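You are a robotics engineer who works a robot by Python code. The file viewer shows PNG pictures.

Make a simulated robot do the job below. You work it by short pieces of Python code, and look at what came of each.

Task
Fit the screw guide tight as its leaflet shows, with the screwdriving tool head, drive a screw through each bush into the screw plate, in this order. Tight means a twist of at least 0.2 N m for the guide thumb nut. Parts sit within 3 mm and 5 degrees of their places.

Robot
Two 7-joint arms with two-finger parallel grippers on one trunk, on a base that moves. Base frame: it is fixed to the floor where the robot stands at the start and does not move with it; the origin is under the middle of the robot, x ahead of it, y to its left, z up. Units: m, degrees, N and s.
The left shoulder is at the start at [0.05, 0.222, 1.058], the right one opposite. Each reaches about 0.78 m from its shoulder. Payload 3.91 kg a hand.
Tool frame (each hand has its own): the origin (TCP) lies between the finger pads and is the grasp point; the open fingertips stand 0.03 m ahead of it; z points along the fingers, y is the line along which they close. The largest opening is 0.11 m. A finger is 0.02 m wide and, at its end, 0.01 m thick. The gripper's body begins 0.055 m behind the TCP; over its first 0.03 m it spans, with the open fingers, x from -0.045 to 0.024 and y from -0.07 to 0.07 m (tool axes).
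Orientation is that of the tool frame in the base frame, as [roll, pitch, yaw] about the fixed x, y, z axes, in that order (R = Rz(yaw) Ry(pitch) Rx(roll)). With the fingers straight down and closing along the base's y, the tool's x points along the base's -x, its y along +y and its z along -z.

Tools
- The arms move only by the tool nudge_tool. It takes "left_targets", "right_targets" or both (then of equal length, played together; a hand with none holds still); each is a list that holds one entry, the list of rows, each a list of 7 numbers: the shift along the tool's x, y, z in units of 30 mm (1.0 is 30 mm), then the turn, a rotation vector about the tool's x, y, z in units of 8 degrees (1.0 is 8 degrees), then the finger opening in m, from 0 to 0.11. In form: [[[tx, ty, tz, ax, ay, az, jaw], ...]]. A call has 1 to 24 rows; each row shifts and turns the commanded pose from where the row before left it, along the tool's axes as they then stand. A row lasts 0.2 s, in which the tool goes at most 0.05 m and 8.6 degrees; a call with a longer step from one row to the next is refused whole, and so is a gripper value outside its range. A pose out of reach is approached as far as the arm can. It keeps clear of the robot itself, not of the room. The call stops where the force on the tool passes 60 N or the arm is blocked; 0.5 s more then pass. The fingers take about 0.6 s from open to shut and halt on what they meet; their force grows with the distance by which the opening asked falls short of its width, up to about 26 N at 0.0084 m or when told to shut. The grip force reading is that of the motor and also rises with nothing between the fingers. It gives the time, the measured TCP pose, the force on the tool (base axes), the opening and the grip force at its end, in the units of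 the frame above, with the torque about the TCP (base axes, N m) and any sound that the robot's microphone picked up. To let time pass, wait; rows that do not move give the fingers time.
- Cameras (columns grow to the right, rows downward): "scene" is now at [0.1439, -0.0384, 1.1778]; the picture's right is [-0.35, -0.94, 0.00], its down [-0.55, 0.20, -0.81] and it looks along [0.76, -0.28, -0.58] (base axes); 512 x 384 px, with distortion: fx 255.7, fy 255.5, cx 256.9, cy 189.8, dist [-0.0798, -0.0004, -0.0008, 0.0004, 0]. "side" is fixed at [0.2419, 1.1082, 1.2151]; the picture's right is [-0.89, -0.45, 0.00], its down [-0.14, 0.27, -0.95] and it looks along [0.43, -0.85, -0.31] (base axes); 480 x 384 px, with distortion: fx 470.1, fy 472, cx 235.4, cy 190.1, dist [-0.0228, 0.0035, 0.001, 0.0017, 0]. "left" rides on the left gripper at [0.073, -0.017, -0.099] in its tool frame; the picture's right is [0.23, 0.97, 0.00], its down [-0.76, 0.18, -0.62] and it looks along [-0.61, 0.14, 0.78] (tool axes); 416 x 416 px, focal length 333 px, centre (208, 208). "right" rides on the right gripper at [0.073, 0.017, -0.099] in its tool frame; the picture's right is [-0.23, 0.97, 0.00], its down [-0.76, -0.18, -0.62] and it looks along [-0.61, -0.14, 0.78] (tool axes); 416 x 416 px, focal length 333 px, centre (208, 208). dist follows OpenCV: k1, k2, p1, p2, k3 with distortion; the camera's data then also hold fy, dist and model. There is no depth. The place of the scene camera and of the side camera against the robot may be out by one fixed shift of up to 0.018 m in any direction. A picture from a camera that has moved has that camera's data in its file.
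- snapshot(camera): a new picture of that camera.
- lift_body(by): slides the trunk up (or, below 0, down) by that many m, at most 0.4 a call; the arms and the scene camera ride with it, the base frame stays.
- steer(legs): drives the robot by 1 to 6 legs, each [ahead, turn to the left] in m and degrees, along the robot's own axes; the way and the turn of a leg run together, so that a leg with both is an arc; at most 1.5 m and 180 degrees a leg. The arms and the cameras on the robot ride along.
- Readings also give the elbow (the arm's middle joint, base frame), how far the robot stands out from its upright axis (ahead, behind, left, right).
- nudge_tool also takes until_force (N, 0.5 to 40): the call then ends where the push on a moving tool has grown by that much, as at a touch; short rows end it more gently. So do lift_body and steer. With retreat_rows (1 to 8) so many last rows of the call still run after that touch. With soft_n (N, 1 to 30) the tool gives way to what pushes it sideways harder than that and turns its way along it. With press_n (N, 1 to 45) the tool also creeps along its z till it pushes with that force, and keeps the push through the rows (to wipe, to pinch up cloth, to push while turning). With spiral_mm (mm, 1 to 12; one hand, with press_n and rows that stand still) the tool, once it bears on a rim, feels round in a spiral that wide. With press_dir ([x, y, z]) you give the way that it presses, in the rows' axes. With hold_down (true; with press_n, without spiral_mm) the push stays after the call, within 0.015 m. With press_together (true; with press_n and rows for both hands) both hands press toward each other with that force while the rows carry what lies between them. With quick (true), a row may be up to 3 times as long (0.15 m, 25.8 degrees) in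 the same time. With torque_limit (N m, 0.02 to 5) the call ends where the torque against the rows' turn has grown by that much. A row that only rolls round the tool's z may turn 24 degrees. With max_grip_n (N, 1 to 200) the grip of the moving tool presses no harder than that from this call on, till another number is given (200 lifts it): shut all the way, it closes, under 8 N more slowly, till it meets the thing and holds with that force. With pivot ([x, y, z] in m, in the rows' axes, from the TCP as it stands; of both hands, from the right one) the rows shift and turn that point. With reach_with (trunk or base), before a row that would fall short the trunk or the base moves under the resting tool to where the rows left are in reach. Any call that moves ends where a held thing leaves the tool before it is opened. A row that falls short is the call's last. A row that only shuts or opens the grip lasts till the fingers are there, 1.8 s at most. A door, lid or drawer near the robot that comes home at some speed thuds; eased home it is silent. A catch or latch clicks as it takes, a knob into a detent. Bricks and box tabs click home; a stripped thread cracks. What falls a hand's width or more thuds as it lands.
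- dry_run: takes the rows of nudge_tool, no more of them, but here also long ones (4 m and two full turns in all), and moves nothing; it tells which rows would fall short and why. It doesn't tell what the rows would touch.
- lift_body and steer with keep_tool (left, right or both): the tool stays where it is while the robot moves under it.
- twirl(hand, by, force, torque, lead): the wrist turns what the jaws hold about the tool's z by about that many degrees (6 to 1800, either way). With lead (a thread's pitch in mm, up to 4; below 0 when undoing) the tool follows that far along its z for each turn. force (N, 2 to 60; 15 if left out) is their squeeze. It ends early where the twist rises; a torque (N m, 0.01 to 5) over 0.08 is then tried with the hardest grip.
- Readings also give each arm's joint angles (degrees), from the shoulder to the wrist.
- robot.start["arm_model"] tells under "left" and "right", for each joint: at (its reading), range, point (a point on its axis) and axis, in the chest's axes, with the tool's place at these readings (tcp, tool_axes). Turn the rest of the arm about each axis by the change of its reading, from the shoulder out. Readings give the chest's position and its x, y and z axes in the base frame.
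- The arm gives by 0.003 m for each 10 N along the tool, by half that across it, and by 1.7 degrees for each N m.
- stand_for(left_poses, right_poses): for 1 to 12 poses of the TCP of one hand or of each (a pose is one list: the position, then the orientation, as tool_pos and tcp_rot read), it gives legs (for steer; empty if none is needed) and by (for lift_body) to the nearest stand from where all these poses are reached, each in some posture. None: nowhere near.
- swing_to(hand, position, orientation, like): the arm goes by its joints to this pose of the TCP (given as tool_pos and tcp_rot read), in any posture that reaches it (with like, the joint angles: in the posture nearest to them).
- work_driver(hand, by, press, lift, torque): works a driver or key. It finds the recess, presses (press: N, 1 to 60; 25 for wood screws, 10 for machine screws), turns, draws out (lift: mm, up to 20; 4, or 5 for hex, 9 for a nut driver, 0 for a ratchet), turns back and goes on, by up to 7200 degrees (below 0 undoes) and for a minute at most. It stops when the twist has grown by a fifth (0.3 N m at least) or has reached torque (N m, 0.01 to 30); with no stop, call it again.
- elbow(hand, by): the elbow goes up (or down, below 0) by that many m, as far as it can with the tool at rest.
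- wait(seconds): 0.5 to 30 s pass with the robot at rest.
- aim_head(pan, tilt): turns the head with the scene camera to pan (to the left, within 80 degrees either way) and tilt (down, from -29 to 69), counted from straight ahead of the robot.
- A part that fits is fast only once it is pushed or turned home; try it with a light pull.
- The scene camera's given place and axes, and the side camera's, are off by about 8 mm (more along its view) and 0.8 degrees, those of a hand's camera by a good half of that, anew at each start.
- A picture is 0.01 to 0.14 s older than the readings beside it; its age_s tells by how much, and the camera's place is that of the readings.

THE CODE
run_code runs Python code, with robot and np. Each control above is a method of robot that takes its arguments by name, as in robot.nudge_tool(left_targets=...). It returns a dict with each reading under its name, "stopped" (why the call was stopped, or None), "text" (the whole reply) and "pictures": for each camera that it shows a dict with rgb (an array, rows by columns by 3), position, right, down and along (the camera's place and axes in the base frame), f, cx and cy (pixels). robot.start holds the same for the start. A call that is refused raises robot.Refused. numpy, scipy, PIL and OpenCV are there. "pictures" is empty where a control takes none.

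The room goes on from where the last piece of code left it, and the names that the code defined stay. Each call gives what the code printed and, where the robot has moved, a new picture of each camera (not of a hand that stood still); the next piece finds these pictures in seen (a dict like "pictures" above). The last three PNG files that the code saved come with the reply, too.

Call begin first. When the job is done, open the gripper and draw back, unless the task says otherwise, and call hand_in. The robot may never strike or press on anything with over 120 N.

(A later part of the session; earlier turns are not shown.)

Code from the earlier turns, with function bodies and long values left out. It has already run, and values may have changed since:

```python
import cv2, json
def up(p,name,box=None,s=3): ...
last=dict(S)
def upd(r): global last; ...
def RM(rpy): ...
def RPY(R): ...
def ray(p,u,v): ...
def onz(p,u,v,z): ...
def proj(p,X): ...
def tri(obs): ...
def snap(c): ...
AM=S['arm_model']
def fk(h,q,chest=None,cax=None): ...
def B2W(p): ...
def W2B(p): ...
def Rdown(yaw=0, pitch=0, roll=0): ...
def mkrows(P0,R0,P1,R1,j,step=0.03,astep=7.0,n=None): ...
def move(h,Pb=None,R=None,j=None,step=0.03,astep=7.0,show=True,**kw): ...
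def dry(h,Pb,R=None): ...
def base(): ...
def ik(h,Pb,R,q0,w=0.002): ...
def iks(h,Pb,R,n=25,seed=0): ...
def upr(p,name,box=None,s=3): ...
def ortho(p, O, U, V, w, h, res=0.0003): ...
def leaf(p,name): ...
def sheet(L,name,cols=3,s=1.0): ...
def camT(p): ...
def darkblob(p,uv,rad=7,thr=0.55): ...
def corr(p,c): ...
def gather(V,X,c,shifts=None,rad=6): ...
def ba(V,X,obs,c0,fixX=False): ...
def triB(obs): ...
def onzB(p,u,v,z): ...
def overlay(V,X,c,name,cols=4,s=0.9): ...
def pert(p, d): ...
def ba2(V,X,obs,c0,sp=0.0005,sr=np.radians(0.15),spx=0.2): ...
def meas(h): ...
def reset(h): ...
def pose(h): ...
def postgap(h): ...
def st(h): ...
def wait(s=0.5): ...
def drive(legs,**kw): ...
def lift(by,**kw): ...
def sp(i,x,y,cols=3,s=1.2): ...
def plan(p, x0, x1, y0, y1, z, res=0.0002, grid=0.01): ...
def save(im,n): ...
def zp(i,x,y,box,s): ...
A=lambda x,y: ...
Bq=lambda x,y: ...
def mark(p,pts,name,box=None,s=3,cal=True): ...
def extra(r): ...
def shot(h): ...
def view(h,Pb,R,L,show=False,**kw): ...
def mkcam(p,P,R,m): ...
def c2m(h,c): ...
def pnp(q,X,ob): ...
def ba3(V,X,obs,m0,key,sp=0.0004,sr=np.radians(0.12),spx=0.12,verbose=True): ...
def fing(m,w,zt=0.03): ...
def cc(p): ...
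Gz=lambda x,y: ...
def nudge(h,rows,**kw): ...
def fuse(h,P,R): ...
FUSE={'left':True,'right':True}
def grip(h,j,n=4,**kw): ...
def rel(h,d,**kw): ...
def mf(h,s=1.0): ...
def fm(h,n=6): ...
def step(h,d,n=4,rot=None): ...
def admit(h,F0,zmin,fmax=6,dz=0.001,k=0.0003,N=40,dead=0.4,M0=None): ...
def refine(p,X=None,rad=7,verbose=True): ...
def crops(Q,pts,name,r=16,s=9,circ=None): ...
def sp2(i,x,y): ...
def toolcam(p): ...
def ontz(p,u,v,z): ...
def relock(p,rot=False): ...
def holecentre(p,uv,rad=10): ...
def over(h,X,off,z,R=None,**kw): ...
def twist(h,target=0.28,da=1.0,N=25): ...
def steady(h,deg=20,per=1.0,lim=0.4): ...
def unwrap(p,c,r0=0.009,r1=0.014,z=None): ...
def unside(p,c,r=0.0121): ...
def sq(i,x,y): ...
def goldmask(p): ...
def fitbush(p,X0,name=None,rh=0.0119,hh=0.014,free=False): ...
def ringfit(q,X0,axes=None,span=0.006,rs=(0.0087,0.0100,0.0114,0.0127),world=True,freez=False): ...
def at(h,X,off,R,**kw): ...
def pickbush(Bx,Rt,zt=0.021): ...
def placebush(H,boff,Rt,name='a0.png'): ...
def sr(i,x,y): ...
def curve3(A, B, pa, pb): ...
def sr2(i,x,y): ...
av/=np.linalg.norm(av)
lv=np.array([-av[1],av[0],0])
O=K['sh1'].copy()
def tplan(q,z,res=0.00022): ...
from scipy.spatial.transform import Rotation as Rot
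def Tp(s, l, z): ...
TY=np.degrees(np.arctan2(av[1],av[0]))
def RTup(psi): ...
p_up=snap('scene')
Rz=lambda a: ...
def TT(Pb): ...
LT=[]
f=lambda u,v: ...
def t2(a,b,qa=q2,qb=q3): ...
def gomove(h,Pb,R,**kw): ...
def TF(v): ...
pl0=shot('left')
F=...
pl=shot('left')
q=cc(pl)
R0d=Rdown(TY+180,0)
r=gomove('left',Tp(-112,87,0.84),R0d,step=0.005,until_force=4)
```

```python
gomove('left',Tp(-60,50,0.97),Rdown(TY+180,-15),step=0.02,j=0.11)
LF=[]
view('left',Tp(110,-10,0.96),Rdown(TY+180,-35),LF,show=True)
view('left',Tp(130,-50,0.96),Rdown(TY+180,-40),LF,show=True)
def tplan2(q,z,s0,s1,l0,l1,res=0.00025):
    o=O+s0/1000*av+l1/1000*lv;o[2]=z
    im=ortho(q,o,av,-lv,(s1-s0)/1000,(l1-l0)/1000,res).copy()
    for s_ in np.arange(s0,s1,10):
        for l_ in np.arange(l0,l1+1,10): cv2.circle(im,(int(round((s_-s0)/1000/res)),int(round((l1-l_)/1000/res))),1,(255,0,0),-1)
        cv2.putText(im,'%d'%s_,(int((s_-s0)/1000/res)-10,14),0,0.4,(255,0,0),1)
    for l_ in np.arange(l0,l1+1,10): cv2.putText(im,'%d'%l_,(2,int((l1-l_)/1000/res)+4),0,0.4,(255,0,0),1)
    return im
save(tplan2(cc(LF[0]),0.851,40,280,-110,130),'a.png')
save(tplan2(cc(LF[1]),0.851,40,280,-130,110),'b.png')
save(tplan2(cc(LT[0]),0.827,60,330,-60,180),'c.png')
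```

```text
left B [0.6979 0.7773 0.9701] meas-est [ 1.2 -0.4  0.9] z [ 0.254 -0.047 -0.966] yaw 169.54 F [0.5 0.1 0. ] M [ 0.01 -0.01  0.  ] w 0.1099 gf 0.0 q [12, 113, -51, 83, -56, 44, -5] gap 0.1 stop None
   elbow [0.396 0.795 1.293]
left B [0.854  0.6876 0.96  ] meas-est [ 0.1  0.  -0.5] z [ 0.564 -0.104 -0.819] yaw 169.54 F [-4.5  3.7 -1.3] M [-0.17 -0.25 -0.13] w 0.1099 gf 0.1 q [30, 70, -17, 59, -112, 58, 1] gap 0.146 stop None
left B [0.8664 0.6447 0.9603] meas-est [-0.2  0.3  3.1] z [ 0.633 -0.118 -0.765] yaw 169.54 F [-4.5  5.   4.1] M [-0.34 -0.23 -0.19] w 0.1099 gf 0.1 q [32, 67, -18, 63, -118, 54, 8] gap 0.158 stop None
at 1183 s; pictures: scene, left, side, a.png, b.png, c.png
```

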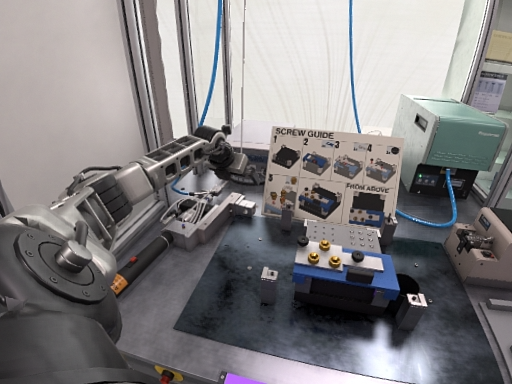

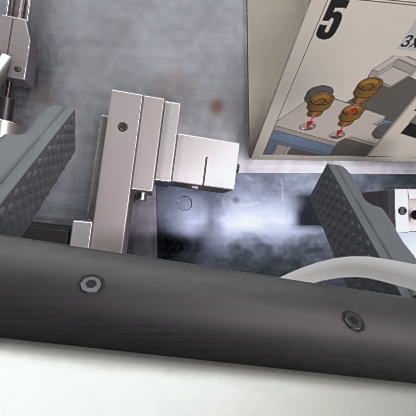

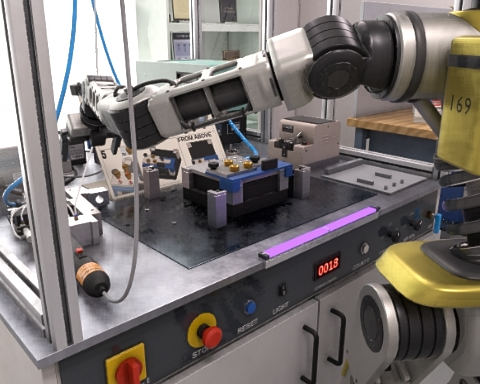

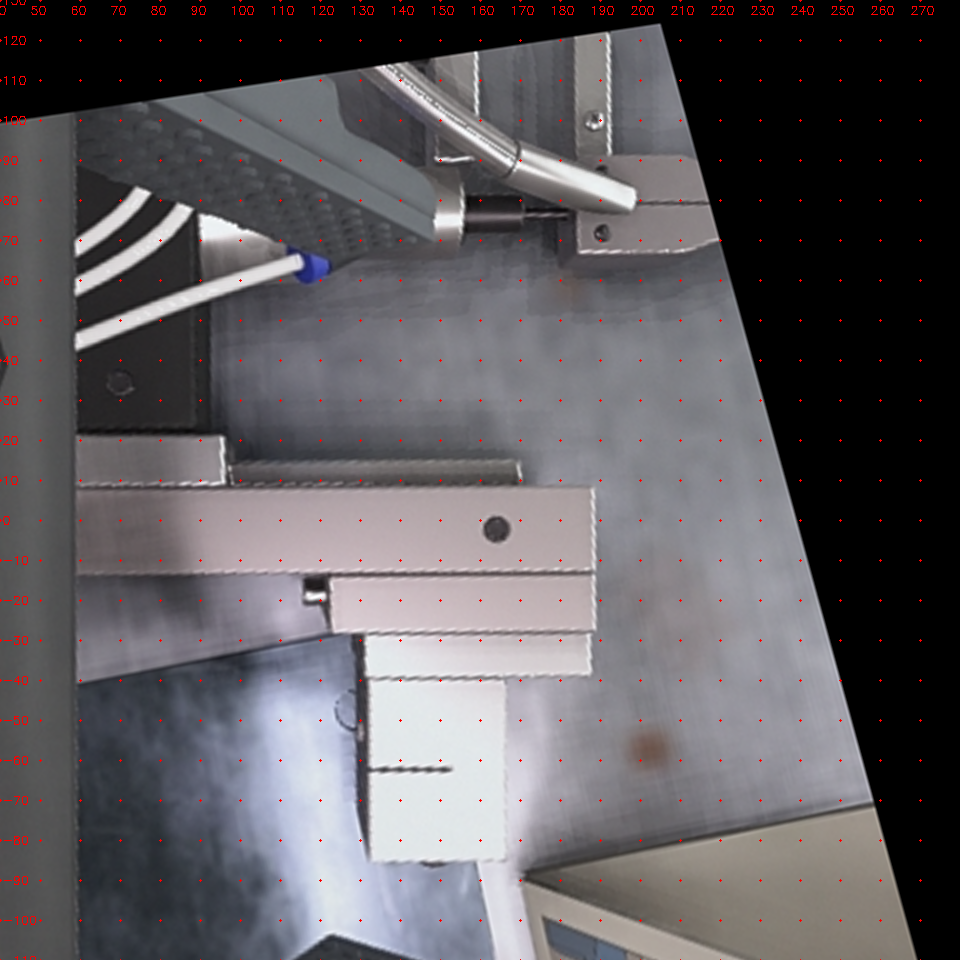

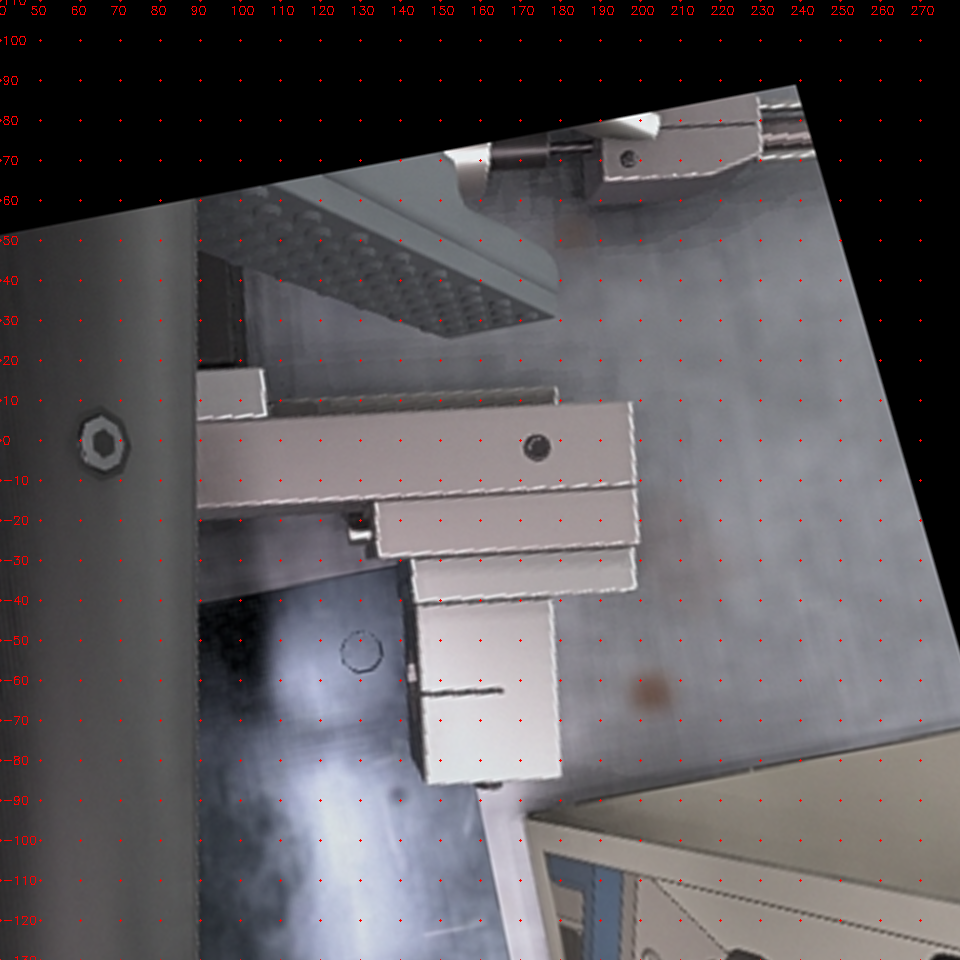

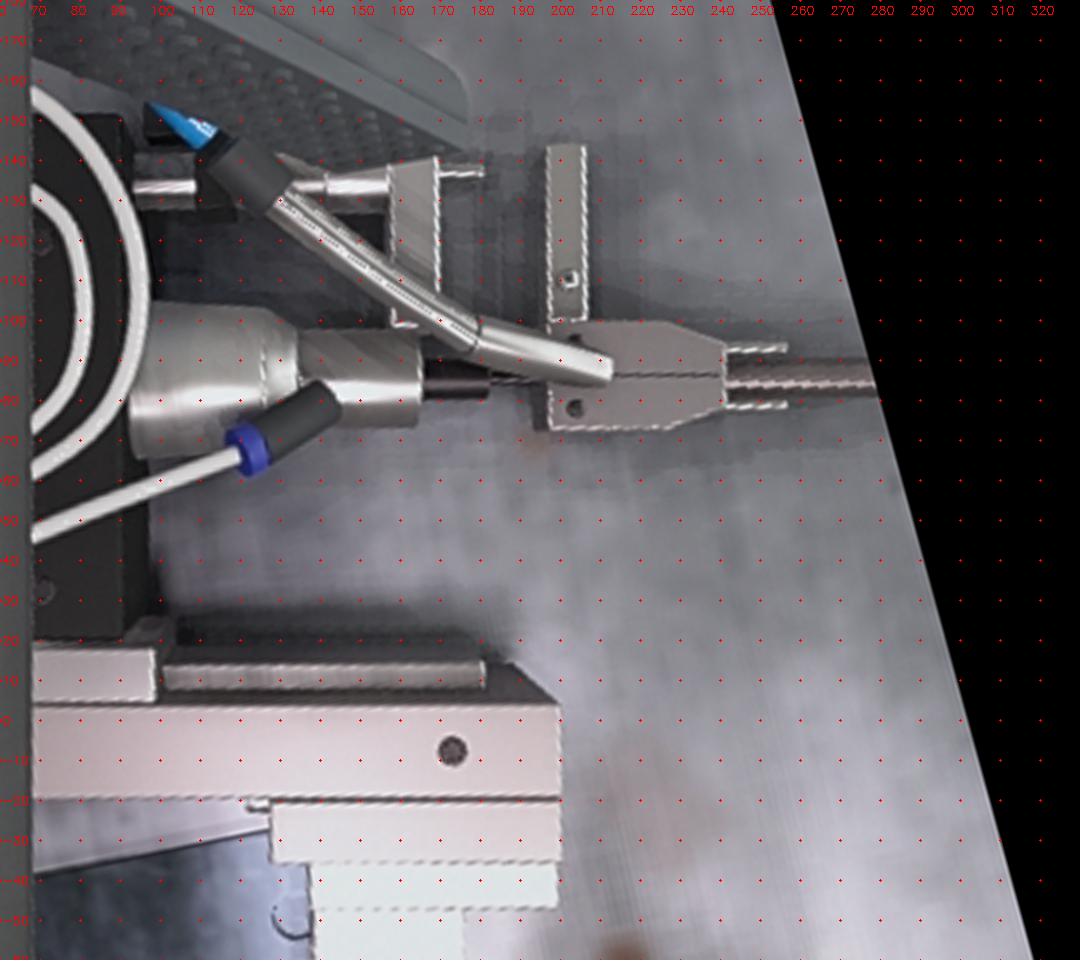

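```python
ps=snap('scene');pd=snap('side')
up(ps,'a.png',(60,0,330,300),4)
up(pd,'b.png',(0,0,280,330),3.6)
print(fm('left',2))
save(np.hstack([cv2.resize(p['rgb'],None,fx=1.8,fy=1.8) for p in LF]),'c.png')
```

```text
(array([-4.89,  4.5 ,  3.16]), array([-0.316, -0.253, -0.175]))
at 1186 s; pictures: scene, side, a.png, b.png, c.png
```

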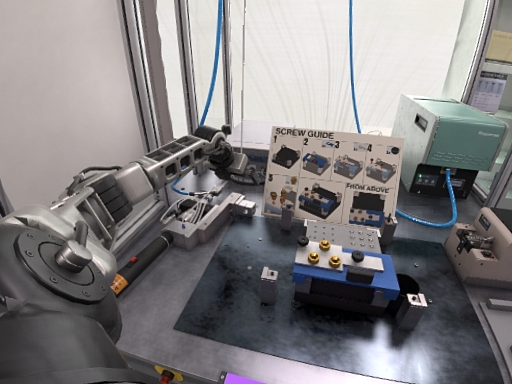

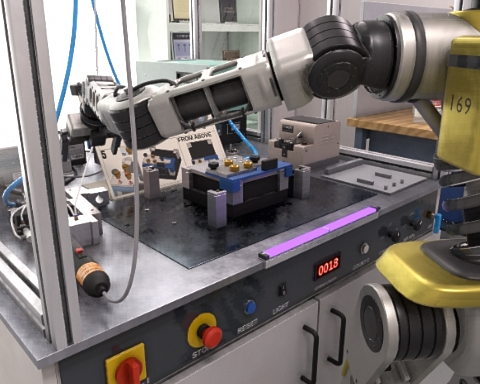

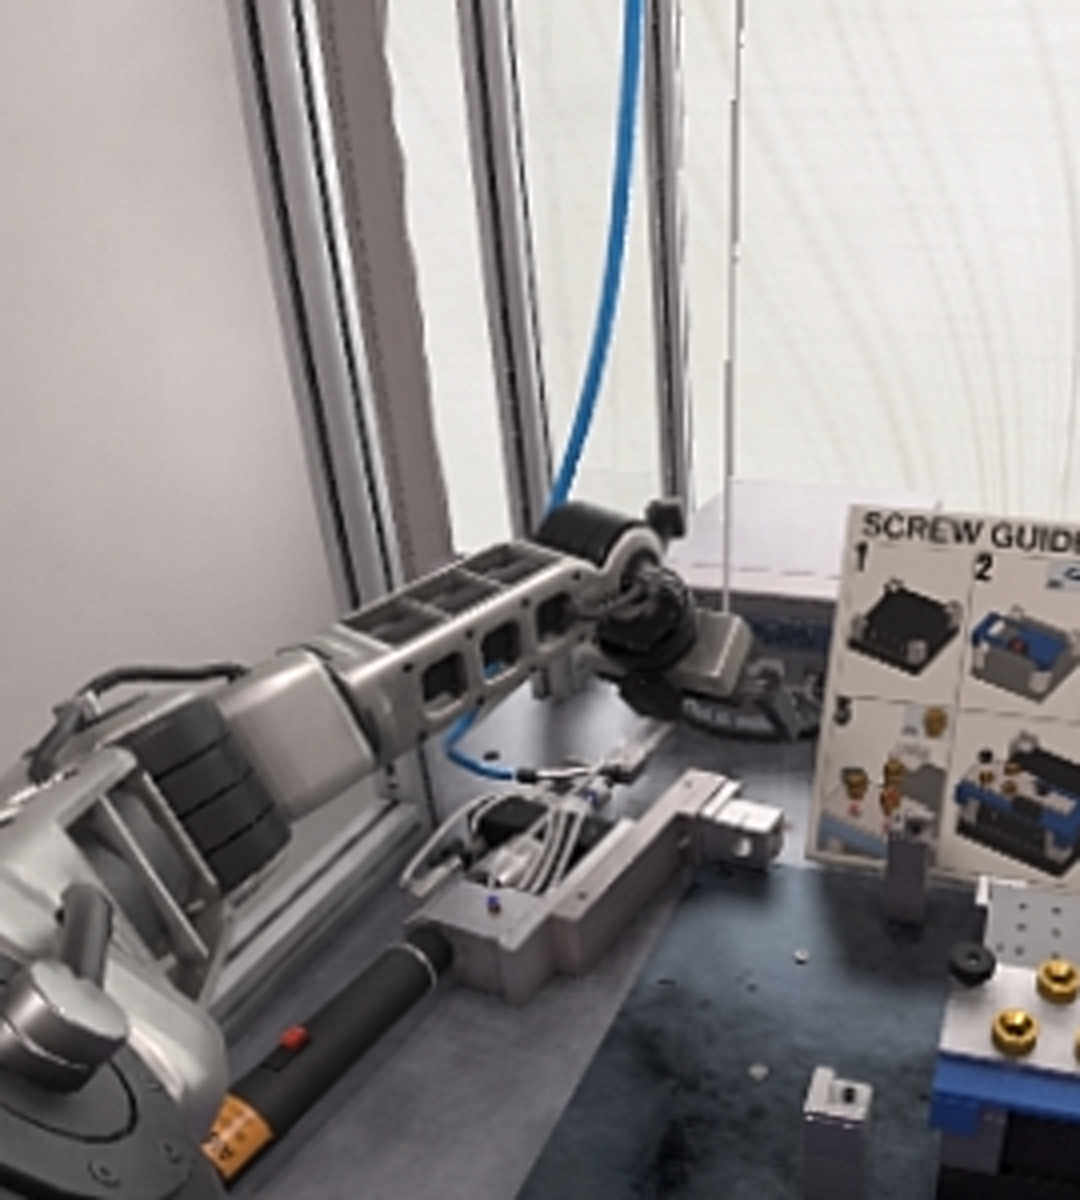

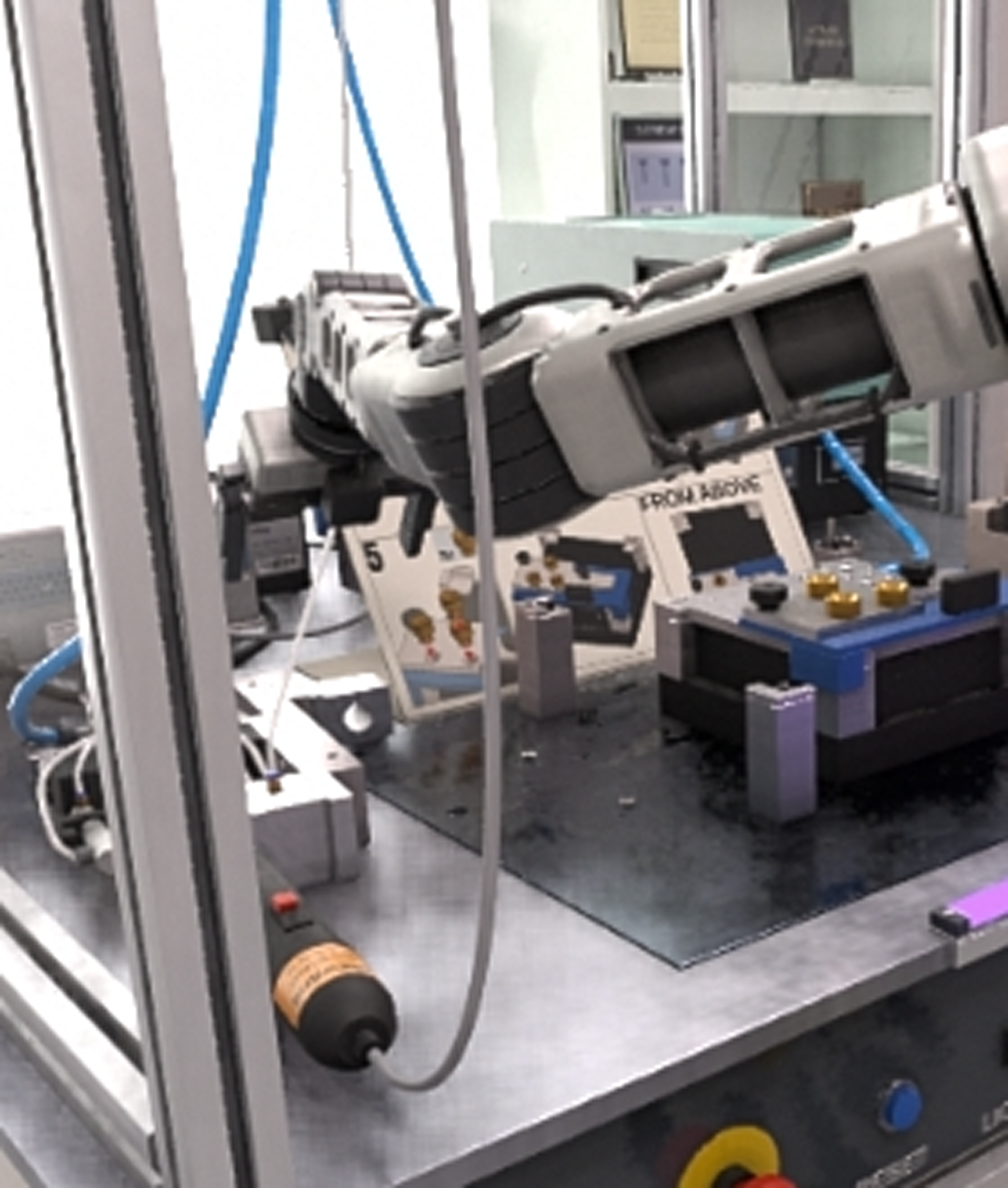

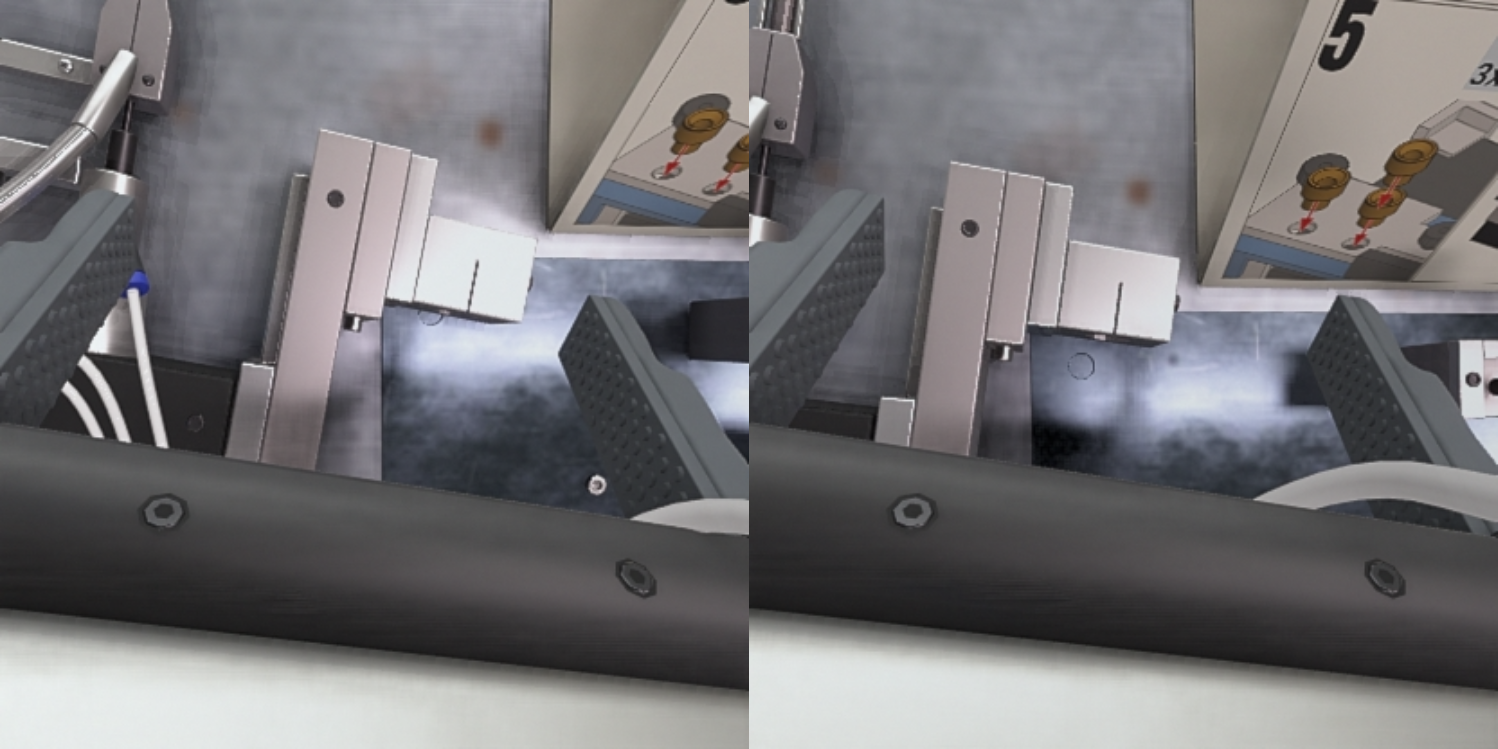

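```python
P1=Tp(110,-10,0.96);P2=Tp(-60,50,0.97)
gomove('left',P1,Rdown(TY+180,-35),step=0.012)
for t in (0.33,0.66,1.0):
    gomove('left',P1+(P2-P1)*t,Rdown(TY+180,-35+20*t),step=0.012)
    if np.linalg.norm(last['left_force'])>9: break
pl=shot('left');save(cv2.resize(pl['rgb'],None,fx=2,fy=2),'a.png')
pd=snap('side');up(pd,'b.png',(0,0,280,330),3)
```

```text
left B [0.8542 0.6875 0.96  ] meas-est [1.  0.2 0.5] z [ 0.564 -0.104 -0.819] yaw 169.53 F [-0.1  0.3 -0.4] M [-0.01 -0.04 -0.02] w 0.1099 gf 0.0 q [31, 70, -18, 59, -112, 58, 1] gap 0.148 stop None
   elbow [0.462 0.748 1.104]
left B [0.8026 0.7171 0.9635] meas-est [ 1.4 -0.8  1.7] z [ 0.468 -0.086 -0.88 ] yaw 169.55 F [0.2 0.7 0.8] M [ 0.02 -0.   -0.03] w 0.1099 gf 0.1 q [4, 84, -8, 69, -96, 56, 6] gap 0.103 stop None
   elbow [0.435 0.794 1.163]
left B [0.751  0.7467 0.9667] meas-est [ 0.8 -0.6  1.3] z [ 0.365 -0.067 -0.929] yaw 169.56 F [-0.1 -0.  -0.6] M [0.01 0.   0.02] w 0.1099 gf 0.0 q [5, 105, -36, 77, -66, 43, 1] gap 0.101 stop None
   elbow [0.423 0.79  1.258]
left B [0.6978 0.7774 0.9702] meas-est [0.4 0.6 1.5] z [ 0.255 -0.047 -0.966] yaw 169.57 F [ 0.3 -0.8  0.4] M [ 0.02 -0.    0.02] w 0.1099 gf 0.0 q [12, 113, -51, 83, -56, 44, -5] gap 0.098 stop None
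   elbow [0.398 0.795 1.295]
at 1192 s; pictures: scene, left, side, a.png, b.png
```

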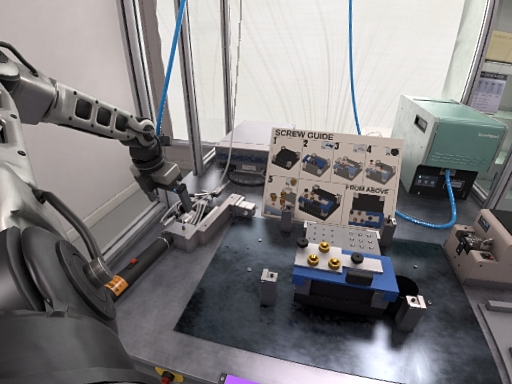

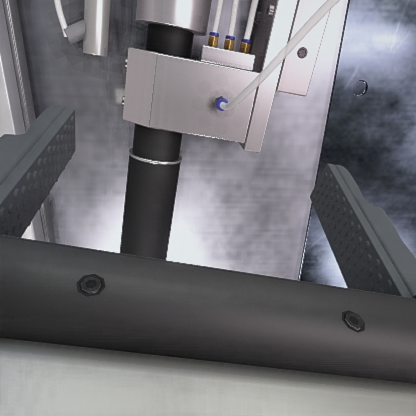

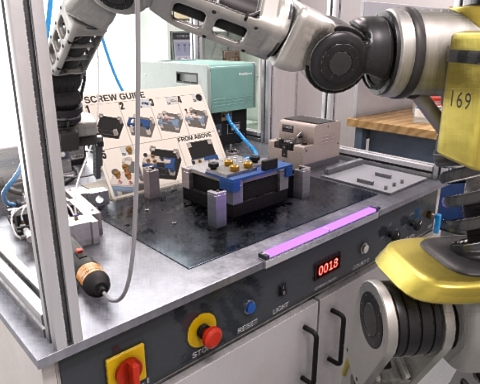

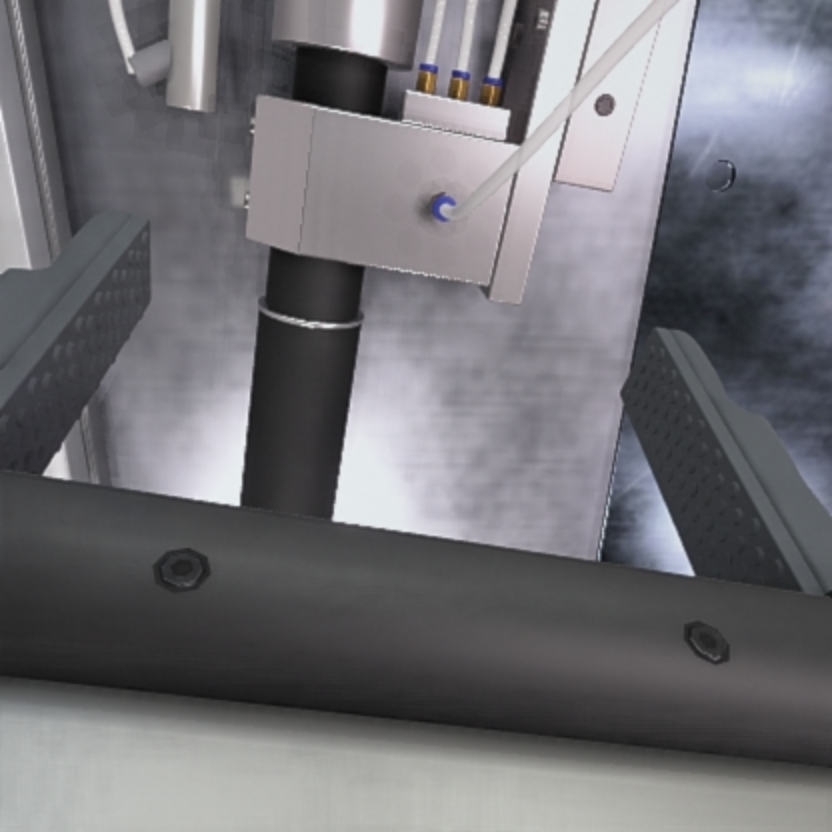

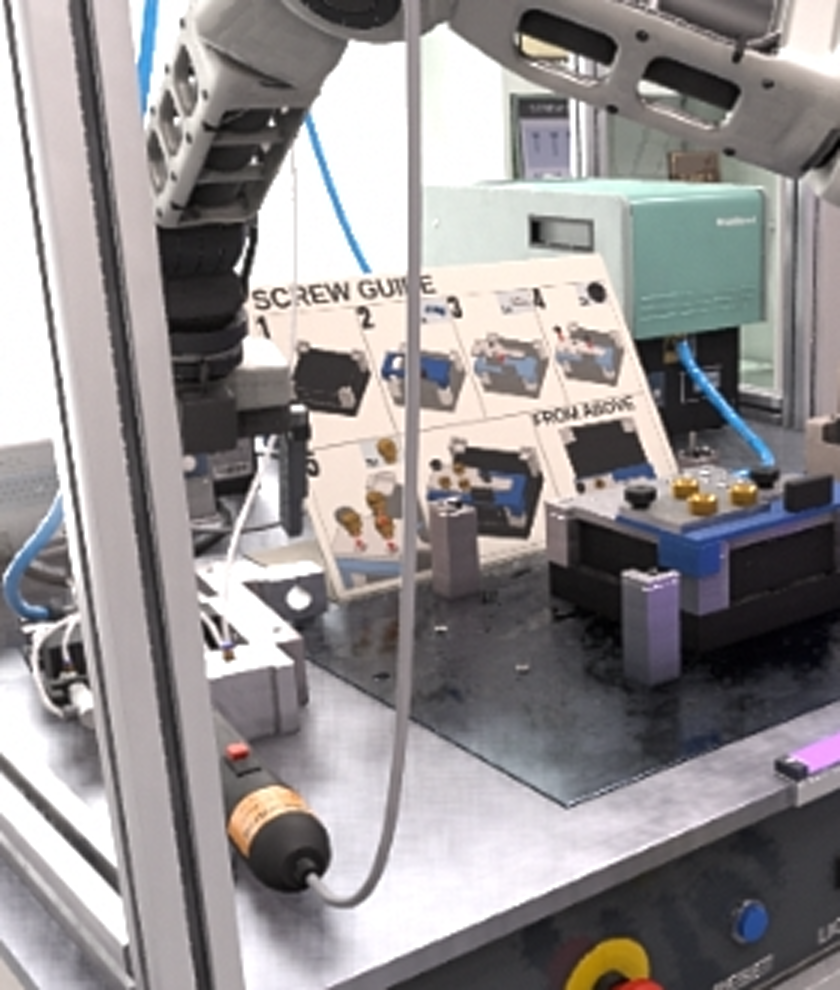

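```python
print(robot.start['stands out'],robot.start['chest position'],robot.start['trunk travel left (down, up)'])
def rayB(p,u,v):
    X=onz(p,u,v,5.0);c=np.array(p['position']);d=W2B(X-c);d/=np.linalg.norm(d)
    if d@W2B(np.array(p['along']))<0:d=-d
    return W2B(c),d
def onplane(p,u,v,ax,val):
    c,d=rayB(p,u,v);return c+d*(val-c[ax])/d[ax]
g=lambda u,v:(u/2.5-0.3,v/2.5-0.3)
mid=onplane(p_up,*g(280,385),1,0.918);print('mid corner',mid)
fr=onplane(p_up,*g(10,95),1,0.918);print('front corner',fr)
print('blue',onplane(p_up,*g(488,402),2,mid[2]-0.04),'white',onplane(p_up,*g(520,402),2,mid[2]-0.04),'grey',onplane(p_up,*g(85,98),2,mid[2]-0.04))
O_rest,av_rest,lv_rest=O.copy(),av.copy(),lv.copy()
q=cc(pl);h2=lambda u,v:(u/2-0.25,v/2-0.25)
for n,(u,v,z) in dict(sh1=(604,104,0.852),spEndR=(611,190,0.851),plR=(519,303,0.852),chF=(314,109,0.851),chR=(300,254,0.851),drvL=(241,505,0.827),drvR=(333,515,0.827)).items():
    print(n,TT(onzB(q,*h2(u,v),z)).round(1))
```

```text
[0.448, 0.293, 0.333, 0.514] [-0.0002, 0.0006, 1.0584] [-0.3, 0.182]
mid corner [0.8385 0.918  1.8742]
front corner [0.4256 0.918  1.8865]
blue [0.8431 0.6356 1.8342] white [0.8467 0.597  1.8342] grey [0.417  0.8017 1.8342]
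sh1 [ 6.4 -8.5  0.9]
spEndR [-18.4 -20.3   0.9]
plR [-62.9  -0.    0.9]
chF [-16.5  83.    0.9]
chR [-62.7  80.    0.9]
drvL [-181.9   89.2    0.8]
drvR [-179.5   48.4    0.8]
at 1192 s; pictures: none, as the robot has not moved
```

```python
from scipy.optimize import least_squares
from scipy.spatial.transform import Slerp
Rx=lambda a:Rot.from_euler('x',a,degrees=True).as_matrix()
Ry=lambda a:Rot.from_euler('y',a,degrees=True).as_matrix()
AMx={h:dict(ax=np.array([np.array(a)/np.linalg.norm(a) for a in AM[h]['axis']]),pt=np.array(AM[h]['point']),at=np.array(AM[h]['at']),tcp=np.array(AM[h]['tcp']),Rt=np.array(AM[h]['tool_axes']).T,rg=np.array(AM[h]['range'])) for h in ('left','right')}
def rod(a,t):
    K_=np.array([[0,-a[2],a[1]],[a[2],0,-a[0]],[-a[1],a[0],0]]);return np.eye(3)+np.sin(t)*K_+(1-np.cos(t))*K_@K_
def fkB(h,q,bs):
    # bs=(bx,by,heading,chest z); all in bench frame
    m=AMx[h];R=Rz(bs[2]);t=np.array([bs[0],bs[1],bs[3]]);pts=[];axs=[]
    for i in range(7):
        p=m['pt'][i];pts.append(R@p+t);axs.append(R@m['ax'][i])
        Ri=rod(m['ax'][i],np.radians(q[i]-m['at'][i]));t=R@(p-Ri@p)+t;R=R@Ri
    return R@m['tcp']+t,R@m['Rt'],np.array(pts),np.array(axs)
def ikB(h,P,R,q0,bs,it=40,null=0.0):
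    q=np.array(q0,float);rg=AMx[h]['rg']
    for k in range(it):
        p,r,pts,axs=fkB(h,q,bs)
        e=np.r_[(P-p)*3,Rot.from_matrix(R@r.T).as_rotvec()]
        J=np.vstack([np.cross(axs,p-pts).T*3,axs.T])
        if np.linalg.norm(e)<2e-4 and k>2: break
        Jp=J.T@np.linalg.inv(J@J.T+1e-4*np.eye(6))
        mid=rg.mean(1);hw=(rg[:,1]-rg[:,0])/2
        g=-((q-mid)/hw)**5*null if k<3 else np.zeros(7)
        dq=Jp@e+(np.eye(7)-Jp@J)@g
        s=np.abs(dq).max()
        if s>0.25:dq*=0.25/s
        q=np.clip(q+np.degrees(dq),rg[:,0]+2,rg[:,1]-2)
    p,r,pts,axs=fkB(h,q,bs)
    return q,np.linalg.norm(np.r_[(P-p)*3,Rot.from_matrix(R@r.T).as_rotvec()]),pts,p,r
# tool model in (s,l,u) metres, spheres
TS=[]
for s in np.arange(-305,-100,20): TS.append((s,86.5,0,23))
for s in np.arange(-26,195,25): TS.append((s,0,0,27))
for l in (30,60,95): TS.append((-45,l,0,30))
for l in (40,80,125): TS.append((75,l,0,30))
TS+=[(-10,138,0,18),(30,138,0,18),(120,135,20,22),(160,130,0,15),(200,130,0,15),(155,-35,0,28),(155,-68,0,26),(120,86.5,0,20),(215,86.5,0,18)]
for s in (250,280,300,318): TS.append((s,86.5,0,6))
TS=np.array(TS)/1000
TIP=np.array([0.321,0.0865,0]);COM=np.array([0.015,0.048,0])
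def handR(cam,pitch=0,lean=0):
    # hand axes in tool frame; cam=+1 camera on nose side; pitch>0 fingers tipped toward nose; lean>0 wrist toward -l
    R=np.array([[cam,0,0],[0,-cam,0],[0,0,-1.]])
    return Rx(lean)@Ry(-pitch)@R
def segd(X,a,b):
    X=np.atleast_2d(X);d=b-a;t=np.clip((X-a)@d/(d@d),0,1);return np.linalg.norm(X-a-t[:,None]*d,axis=1)
def armS(pts,p,r):
    L=[(pts[1]+(pts[3]-pts[1])*s,0.062) for s in np.linspace(0,1,7)]+[(pts[3]+(pts[5]-pts[3])*s,0.058-0.012*s) for s in np.linspace(0.15,1,7)]
    L+=[(p-r[:,2]*0.13,0.045),(p+r@np.array([0.073,0,-0.105]),0.025)]+[(p+r@np.array([-0.01,y,-0.075]),0.035) for y in (-0.045,0,0.045)]
    return np.array([np.r_[a,b] for a,b in L])
def envd(S):
    X,r=S[:,:3],S[:,3];out={}
    box=lambda lo,hi:(np.linalg.norm(np.clip(np.maximum(np.array(lo)-X,X-np.array(hi)),0,None),axis=1)-r).min()
    out['left']=box((0.397,0.896,0),(1.6,1.0,1.9))
    out['fix']=min(box((0.59,0.22,0),(0.86,0.45,0.926)),box((0.577,0.47,0),(0.607,0.5,0.893)),box((0.84,0.47,0),(0.87,0.5,0.893)))
    out['tab']=box((0.396,-0.3,0),(1.6,1,0.802))
    t=np.linspace(0,1,14);out['leaf']=min(box((0.92+0.13*a,0.16,0),(1.1,0.575,0.81+0.26*a+0.02)) for a in t)
    return out
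def mind(A,Bb): return (np.linalg.norm(A[:,None,:3]-Bb[None,:,:3],axis=2)-A[:,None,3]-Bb[None,:,3]).min()
def check(path,G,q0,show=1,null=0.15):
    # path: list of (comB,RT,bs)
    q={h:np.array(q0[h],float) for h in G};res=[]
    for i,(C,RT,bs) in enumerate(path):
        o=C-RT@COM;S=np.c_[o+TS[:,:3]@RT.T,TS[:,3]];A={};row=dict(i=i)
        for h in G:
            qn,e,pts,p,r=ikB(h,o+RT@G[h][0],RT@G[h][1],q[h],bs,null=null)
            row[h+'dq']=np.abs(qn-q[h]).max();q[h]=qn;A[h]=armS(pts,p,r);rg=AMx[h]['rg']
            row[h]=qn.copy();row[h+'e']=e;row[h+'m']=min((qn-rg[:,0]).min(),(rg[:,1]-qn).min());row[h+'tool']=mind(A[h][:14],S);row[h+'env']=min(envd(A[h]).values());row[h+'elb']=pts[3]
        row['arms']=mind(A['left'],A['right']);row['tenv']=envd(S)
        row['body']=(segd(S[:,:3],np.array([bs[0],bs[1],0.6]),np.array([bs[0],bs[1],bs[3]+0.25]))-S[:,3]-0.19).min()
        res.append(row)
        if show and (i%show==0 or i==len(path)-1):
            print(i,'L',row['left'].round(0).astype(int),'%.3f'%row['lefte'],'R',row['right'].round(0).astype(int),'%.3f'%row['righte'],'| tool-arm %.2f %.2f env %.2f %.2f arms %.2f body %.2f'%(row['lefttool'],row['righttool'],row['leftenv'],row['rightenv'],row['arms'],row['body']),{k:round(v,2) for k,v in row['tenv'].items()})
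    return res
def TR(yaw,tilt,roll): return Rz(yaw)@Ry(tilt)@Rx(roll)
def mkpath(W,n=6):
    out=[]
    for a,b in zip(W[:-1],W[1:]):
        sl=Slerp([0,1],Rot.from_matrix([a[1],b[1]]))
        for t in np.arange(n)/n: out.append((np.array(a[0])*(1-t)+np.array(b[0])*t,sl(t).as_matrix(),np.array(a[2])*(1-t)+np.array(b[2])*t))
    out.append((np.array(W[-1][0]),W[-1][1],np.array(W[-1][2])));return out
def starts(h,P,R,bs,n=40):
    rs=np.random.RandomState(1);rg=AMx[h]['rg'];out=[]
    for i in range(n):
        q,e,pts,p,r=ikB(h,P,R,rs.uniform(rg[:,0],rg[:,1]),bs,it=60)
        if e<2e-3:
            for k in range(8): q,e,pts,p,r=ikB(h,P,R,q,bs,null=0.3)
            if e<2e-3: out.append((min((q-rg[:,0]).min(),(rg[:,1]-q).min()),q,pts[3]))
    out.sort(key=lambda x:-x[0]);u=[]
    for o_ in out:
        if all(np.abs(o_[1]-x[1]).max()>45 for x in u):u.append(o_)
    return u
bs0=(0.08,0.54,42,1.12);C0=np.array([0.64,0.745,0.827]);RT=TR(-10,0,0)
for h,pos,pt in (('left',(-0.085,0.0865,0.011),10),('right',(0.111,0.002,0.011),0)):
    for cam in (1,-1):
        print(h,cam,(C0+RT@(np.array(pos)-COM)).round(3))
        for m,q,e in starts(h,C0+RT@(np.array(pos)-COM),RT@handR(cam,pt),bs0,25): print('   ',round(m),q.round(0),e.round(2))
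```

```text
left 1 [0.548 0.8   0.838]
    10 [  78.  -13.  -90.   43. -100.   73.    5.] [0.23 0.86 1.06]
left -1 [0.548 0.8   0.838]
    10 [ 75. -13. -83.  43.  72. -77.   4.] [0.23 0.86 1.05]
right 1 [0.727 0.683 0.838]
    37 [ 83.  36. -97.  52. -87.  78.  68.] [0.56 0.46 1.09]
    33 [  78.   36.  -85.   52.   84.  -82. -113.] [0.56 0.45 1.07]
    10 [  55.   19.  -14.   52.   23. -105. -129.] [0.51 0.5  0.97]
    9 [ 87. -14. 105.  52.  82.  75.  14.] [0.45 0.64 1.1 ]
right -1 [0.727 0.683 0.838]
    34 [ 79.  36. -88.  52.  86. -81.  68.] [0.56 0.45 1.07]
    10 [  68.  -11.   61.   52.  122.   94. -162.] [0.44 0.62 1.02]
    9 [ 75. -14.  79.  52. -74. -87.  15.] [0.44 0.64 1.05]
at 1192 s; pictures: none, as the robot has not moved
```

```python
def RTup(psi):
    d=np.array([np.cos(np.radians(psi)),np.sin(np.radians(psi)),0]);a=np.array([0,0,-1.]);u=-d
    return np.c_[a,np.cross(u,a),u]
def Cfor(tip,RT): return np.array(tip)+RT@(COM-TIP)
G={'left':(np.array([-0.085,0.0865,0.011]),handR(1,10)),'right':(np.array([0.111,0.002,0.011]),handR(-1,0))}
b0=(0.08,0.58,32,1.12);b1=(0.08,0.58,32,1.2);b2=(0.08,0.58,-5,1.22)
C0=np.array([0.63,0.745,0.827])
W=[(C0,TR(-10,0,0),b0),(C0+[-0.01,-0.01,0.06],TR(-10,0,0),b0),((0.59,0.69,1.02),TR(-20,10,25),b0),((0.58,0.66,1.15),TR(-35,40,55),b1),((0.58,0.63,1.27),RTup(32),b1),(Cfor((0.65,0.377,0.95),RTup(-5)),RTup(-5),b2),(Cfor((0.671,0.377,0.89),RTup(-5)),RTup(-5),b2)]
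q0={'left':[78,-5,-90,50,-100,73,5],'right':[79,36,-88,52,86,-81,68]}
res=check(mkpath(W,6),G,q0,show=2)
```

```text
0 L [  79    3  -92   67 -103   74   24] 0.000 R [ 80  26 -88  47  85 -82  63] 0.000 | tool-arm 0.13 0.13 env -0.02 0.08 arms 0.06 body 0.14 {'left': np.float64(0.04), 'fix': np.float64(0.11), 'tab': np.float64(-0.01), 'leaf': np.float64(0.14)}
2 L [  82    3  -93   70 -101   75   26] 0.000 R [ 81  28 -87  51  85 -84  65] 0.000 | tool-arm 0.13 0.13 env -0.02 0.10 arms 0.06 body 0.14 {'left': np.float64(0.04), 'fix': np.float64(0.11), 'tab': np.float64(0.01), 'leaf': np.float64(0.15)}
4 L [ 84   4 -93  72 -99  76  27] 0.000 R [ 83  30 -86  55  85 -86  67] 0.000 | tool-arm 0.13 0.13 env -0.02 0.11 arms 0.06 body 0.13 {'left': np.float64(0.05), 'fix': np.float64(0.11), 'tab': np.float64(0.03), 'leaf': np.float64(0.14)}
6 L [ 87   4 -93  74 -97  78  28] 0.000 R [ 85  32 -86  58  86 -89  68] 0.000 | tool-arm 0.13 0.13 env -0.02 0.12 arms 0.06 body 0.13 {'left': np.float64(0.05), 'fix': np.float64(0.11), 'tab': np.float64(0.05), 'leaf': np.float64(0.14)}
8 L [ 96   0 -94  75 -94  85  28] 0.000 R [ 85  43 -82  72  90 -86  75] 0.000 | tool-arm 0.12 0.13 env -0.00 0.12 arms 0.06 body 0.13 {'left': np.float64(0.06), 'fix': np.float64(0.1), 'tab': np.float64(0.08), 'leaf': np.float64(0.11)}
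10 L [105  -5 -96  73 -90  92  25] 0.000 R [ 85  52 -78  83  95 -82  80] 0.000 | tool-arm 0.10 0.13 env 0.02 0.11 arms 0.06 body 0.13 {'left': np.float64(0.06), 'fix': np.float64(0.08), 'tab': np.float64(0.1), 'leaf': np.float64(0.1)}
12 L [115 -11 -98  69 -86  98  20] 0.000 R [ 84  61 -74  91 100 -78  84] 0.000 | tool-arm 0.07 0.13 env 0.05 0.11 arms 0.06 body 0.13 {'left': np.float64(0.07), 'fix': np.float64(0.07), 'tab': np.float64(0.12), 'leaf': np.float64(0.1)}
14 L [ 121  -20 -102   59  -85  102    4] 0.000 R [ 76  71 -70 101 106 -63  89] 0.000 | tool-arm 0.03 0.13 env 0.09 0.10 arms 0.06 body 0.15 {'left': np.float64(0.05), 'fix': np.float64(0.06), 'tab': np.float64(0.13), 'leaf': np.float64(0.11)}
16 L [ 119  -21  -96   50 -101  111  -12] 0.198 R [ 67  80 -68 110 113 -44  93] 0.000 | tool-arm 0.00 0.13 env 0.08 0.11 arms 0.11 body 0.17 {'left': np.float64(0.05), 'fix': np.float64(0.07), 'tab': np.float64(0.14), 'leaf': np.float64(0.14)}
18 L [ 121  -21  -96   46 -110  113  -27] 0.387 R [ 60  86 -69 118 121 -24  94] 0.000 | tool-arm -0.00 0.13 env 0.09 0.12 arms 0.16 body 0.19 {'left': np.float64(0.07), 'fix': np.float64(0.09), 'tab': np.float64(0.16), 'leaf': np.float64(0.17)}
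20 L [ 124  -21  -92   45 -123  110  -52] 0.512 R [ 60  90 -75 134   2 -11 170] 1.013 | tool-arm 0.01 0.13 env 0.09 0.13 arms 0.16 body 0.23 {'left': np.float64(0.1), 'fix': np.float64(0.07), 'tab': np.float64(0.15), 'leaf': np.float64(0.22)}
22 L [ 130  -21  -91   48 -126  100  -73] 0.544 R [  1  22   4 142  26 -56 170] 0.090 | tool-arm 0.04 0.12 env 0.11 0.08 arms 0.14 body 0.23 {'left': np.float64(0.18), 'fix': np.float64(0.08), 'tab': np.float64(0.14), 'leaf': np.float64(0.28)}
24 L [ 135  -21  -90   51 -124   88  -93] 0.497 R [  8 -19  -7 142 -11 -65 167] 0.138 | tool-arm 0.09 0.11 env 0.13 0.14 arms 0.11 body 0.25 {'left': np.float64(0.14), 'fix': np.float64(0.12), 'tab': np.float64(0.16), 'leaf': np.float64(0.34)}
26 L [ 130  -21  -91   53 -129   85  -94] 0.349 R [ 10 -21 -10 138 -16 -58 169] 0.000 | tool-arm 0.09 0.13 env 0.11 0.15 arms 0.07 body 0.28 {'left': np.float64(0.2), 'fix': np.float64(0.07), 'tab': np.float64(0.15), 'leaf': np.float64(0.32)}
28 L [ 125  -21  -94   54 -133   80  -96] 0.146 R [ 14 -21 -11 125 -21 -50 170] 0.106 | tool-arm 0.11 0.13 env 0.13 0.16 arms 0.06 body 0.32 {'left': np.float64(0.27), 'fix': np.float64(0.03), 'tab': np.float64(0.15), 'leaf': np.float64(0.31)}
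30 L [ 123  -17 -100   58 -132   73  -94] 0.000 R [ 20 -21  -9 109 -29 -41 170] 0.307 | tool-arm 0.13 0.12 env 0.15 0.16 arms 0.06 body 0.37 {'left': np.float64(0.34), 'fix': np.float64(0.02), 'tab': np.float64(0.14), 'leaf': np.float64(0.29)}
32 L [ 123  -17 -104   59 -131   71  -91] 0.000 R [ 19 -21  -8 107 -28 -37 170] 0.309 | tool-arm 0.13 0.13 env 0.15 0.14 arms 0.06 body 0.38 {'left': np.float64(0.34), 'fix': np.float64(0.0), 'tab': np.float64(0.12), 'leaf': np.float64(0.28)}
34 L [ 121  -17 -106   59 -132   70  -89] 0.000 R [ 17 -21  -6 104 -28 -33 170] 0.311 | tool-arm 0.13 0.13 env 0.14 0.12 arms 0.06 body 0.38 {'left': np.float64(0.34), 'fix': np.float64(-0.01), 'tab': np.float64(0.1), 'leaf': np.float64(0.26)}
36 L [ 119  -18 -108   59 -134   69  -86] 0.000 R [ 17 -21  -4 101 -27 -29 170] 0.312 | tool-arm 0.13 0.13 env 0.14 0.10 arms 0.06 body 0.39 {'left': np.float64(0.34), 'fix': np.float64(-0.01), 'tab': np.float64(0.08), 'leaf': np.float64(0.25)}
at 1192 s; pictures: none, as the robot has not moved
```

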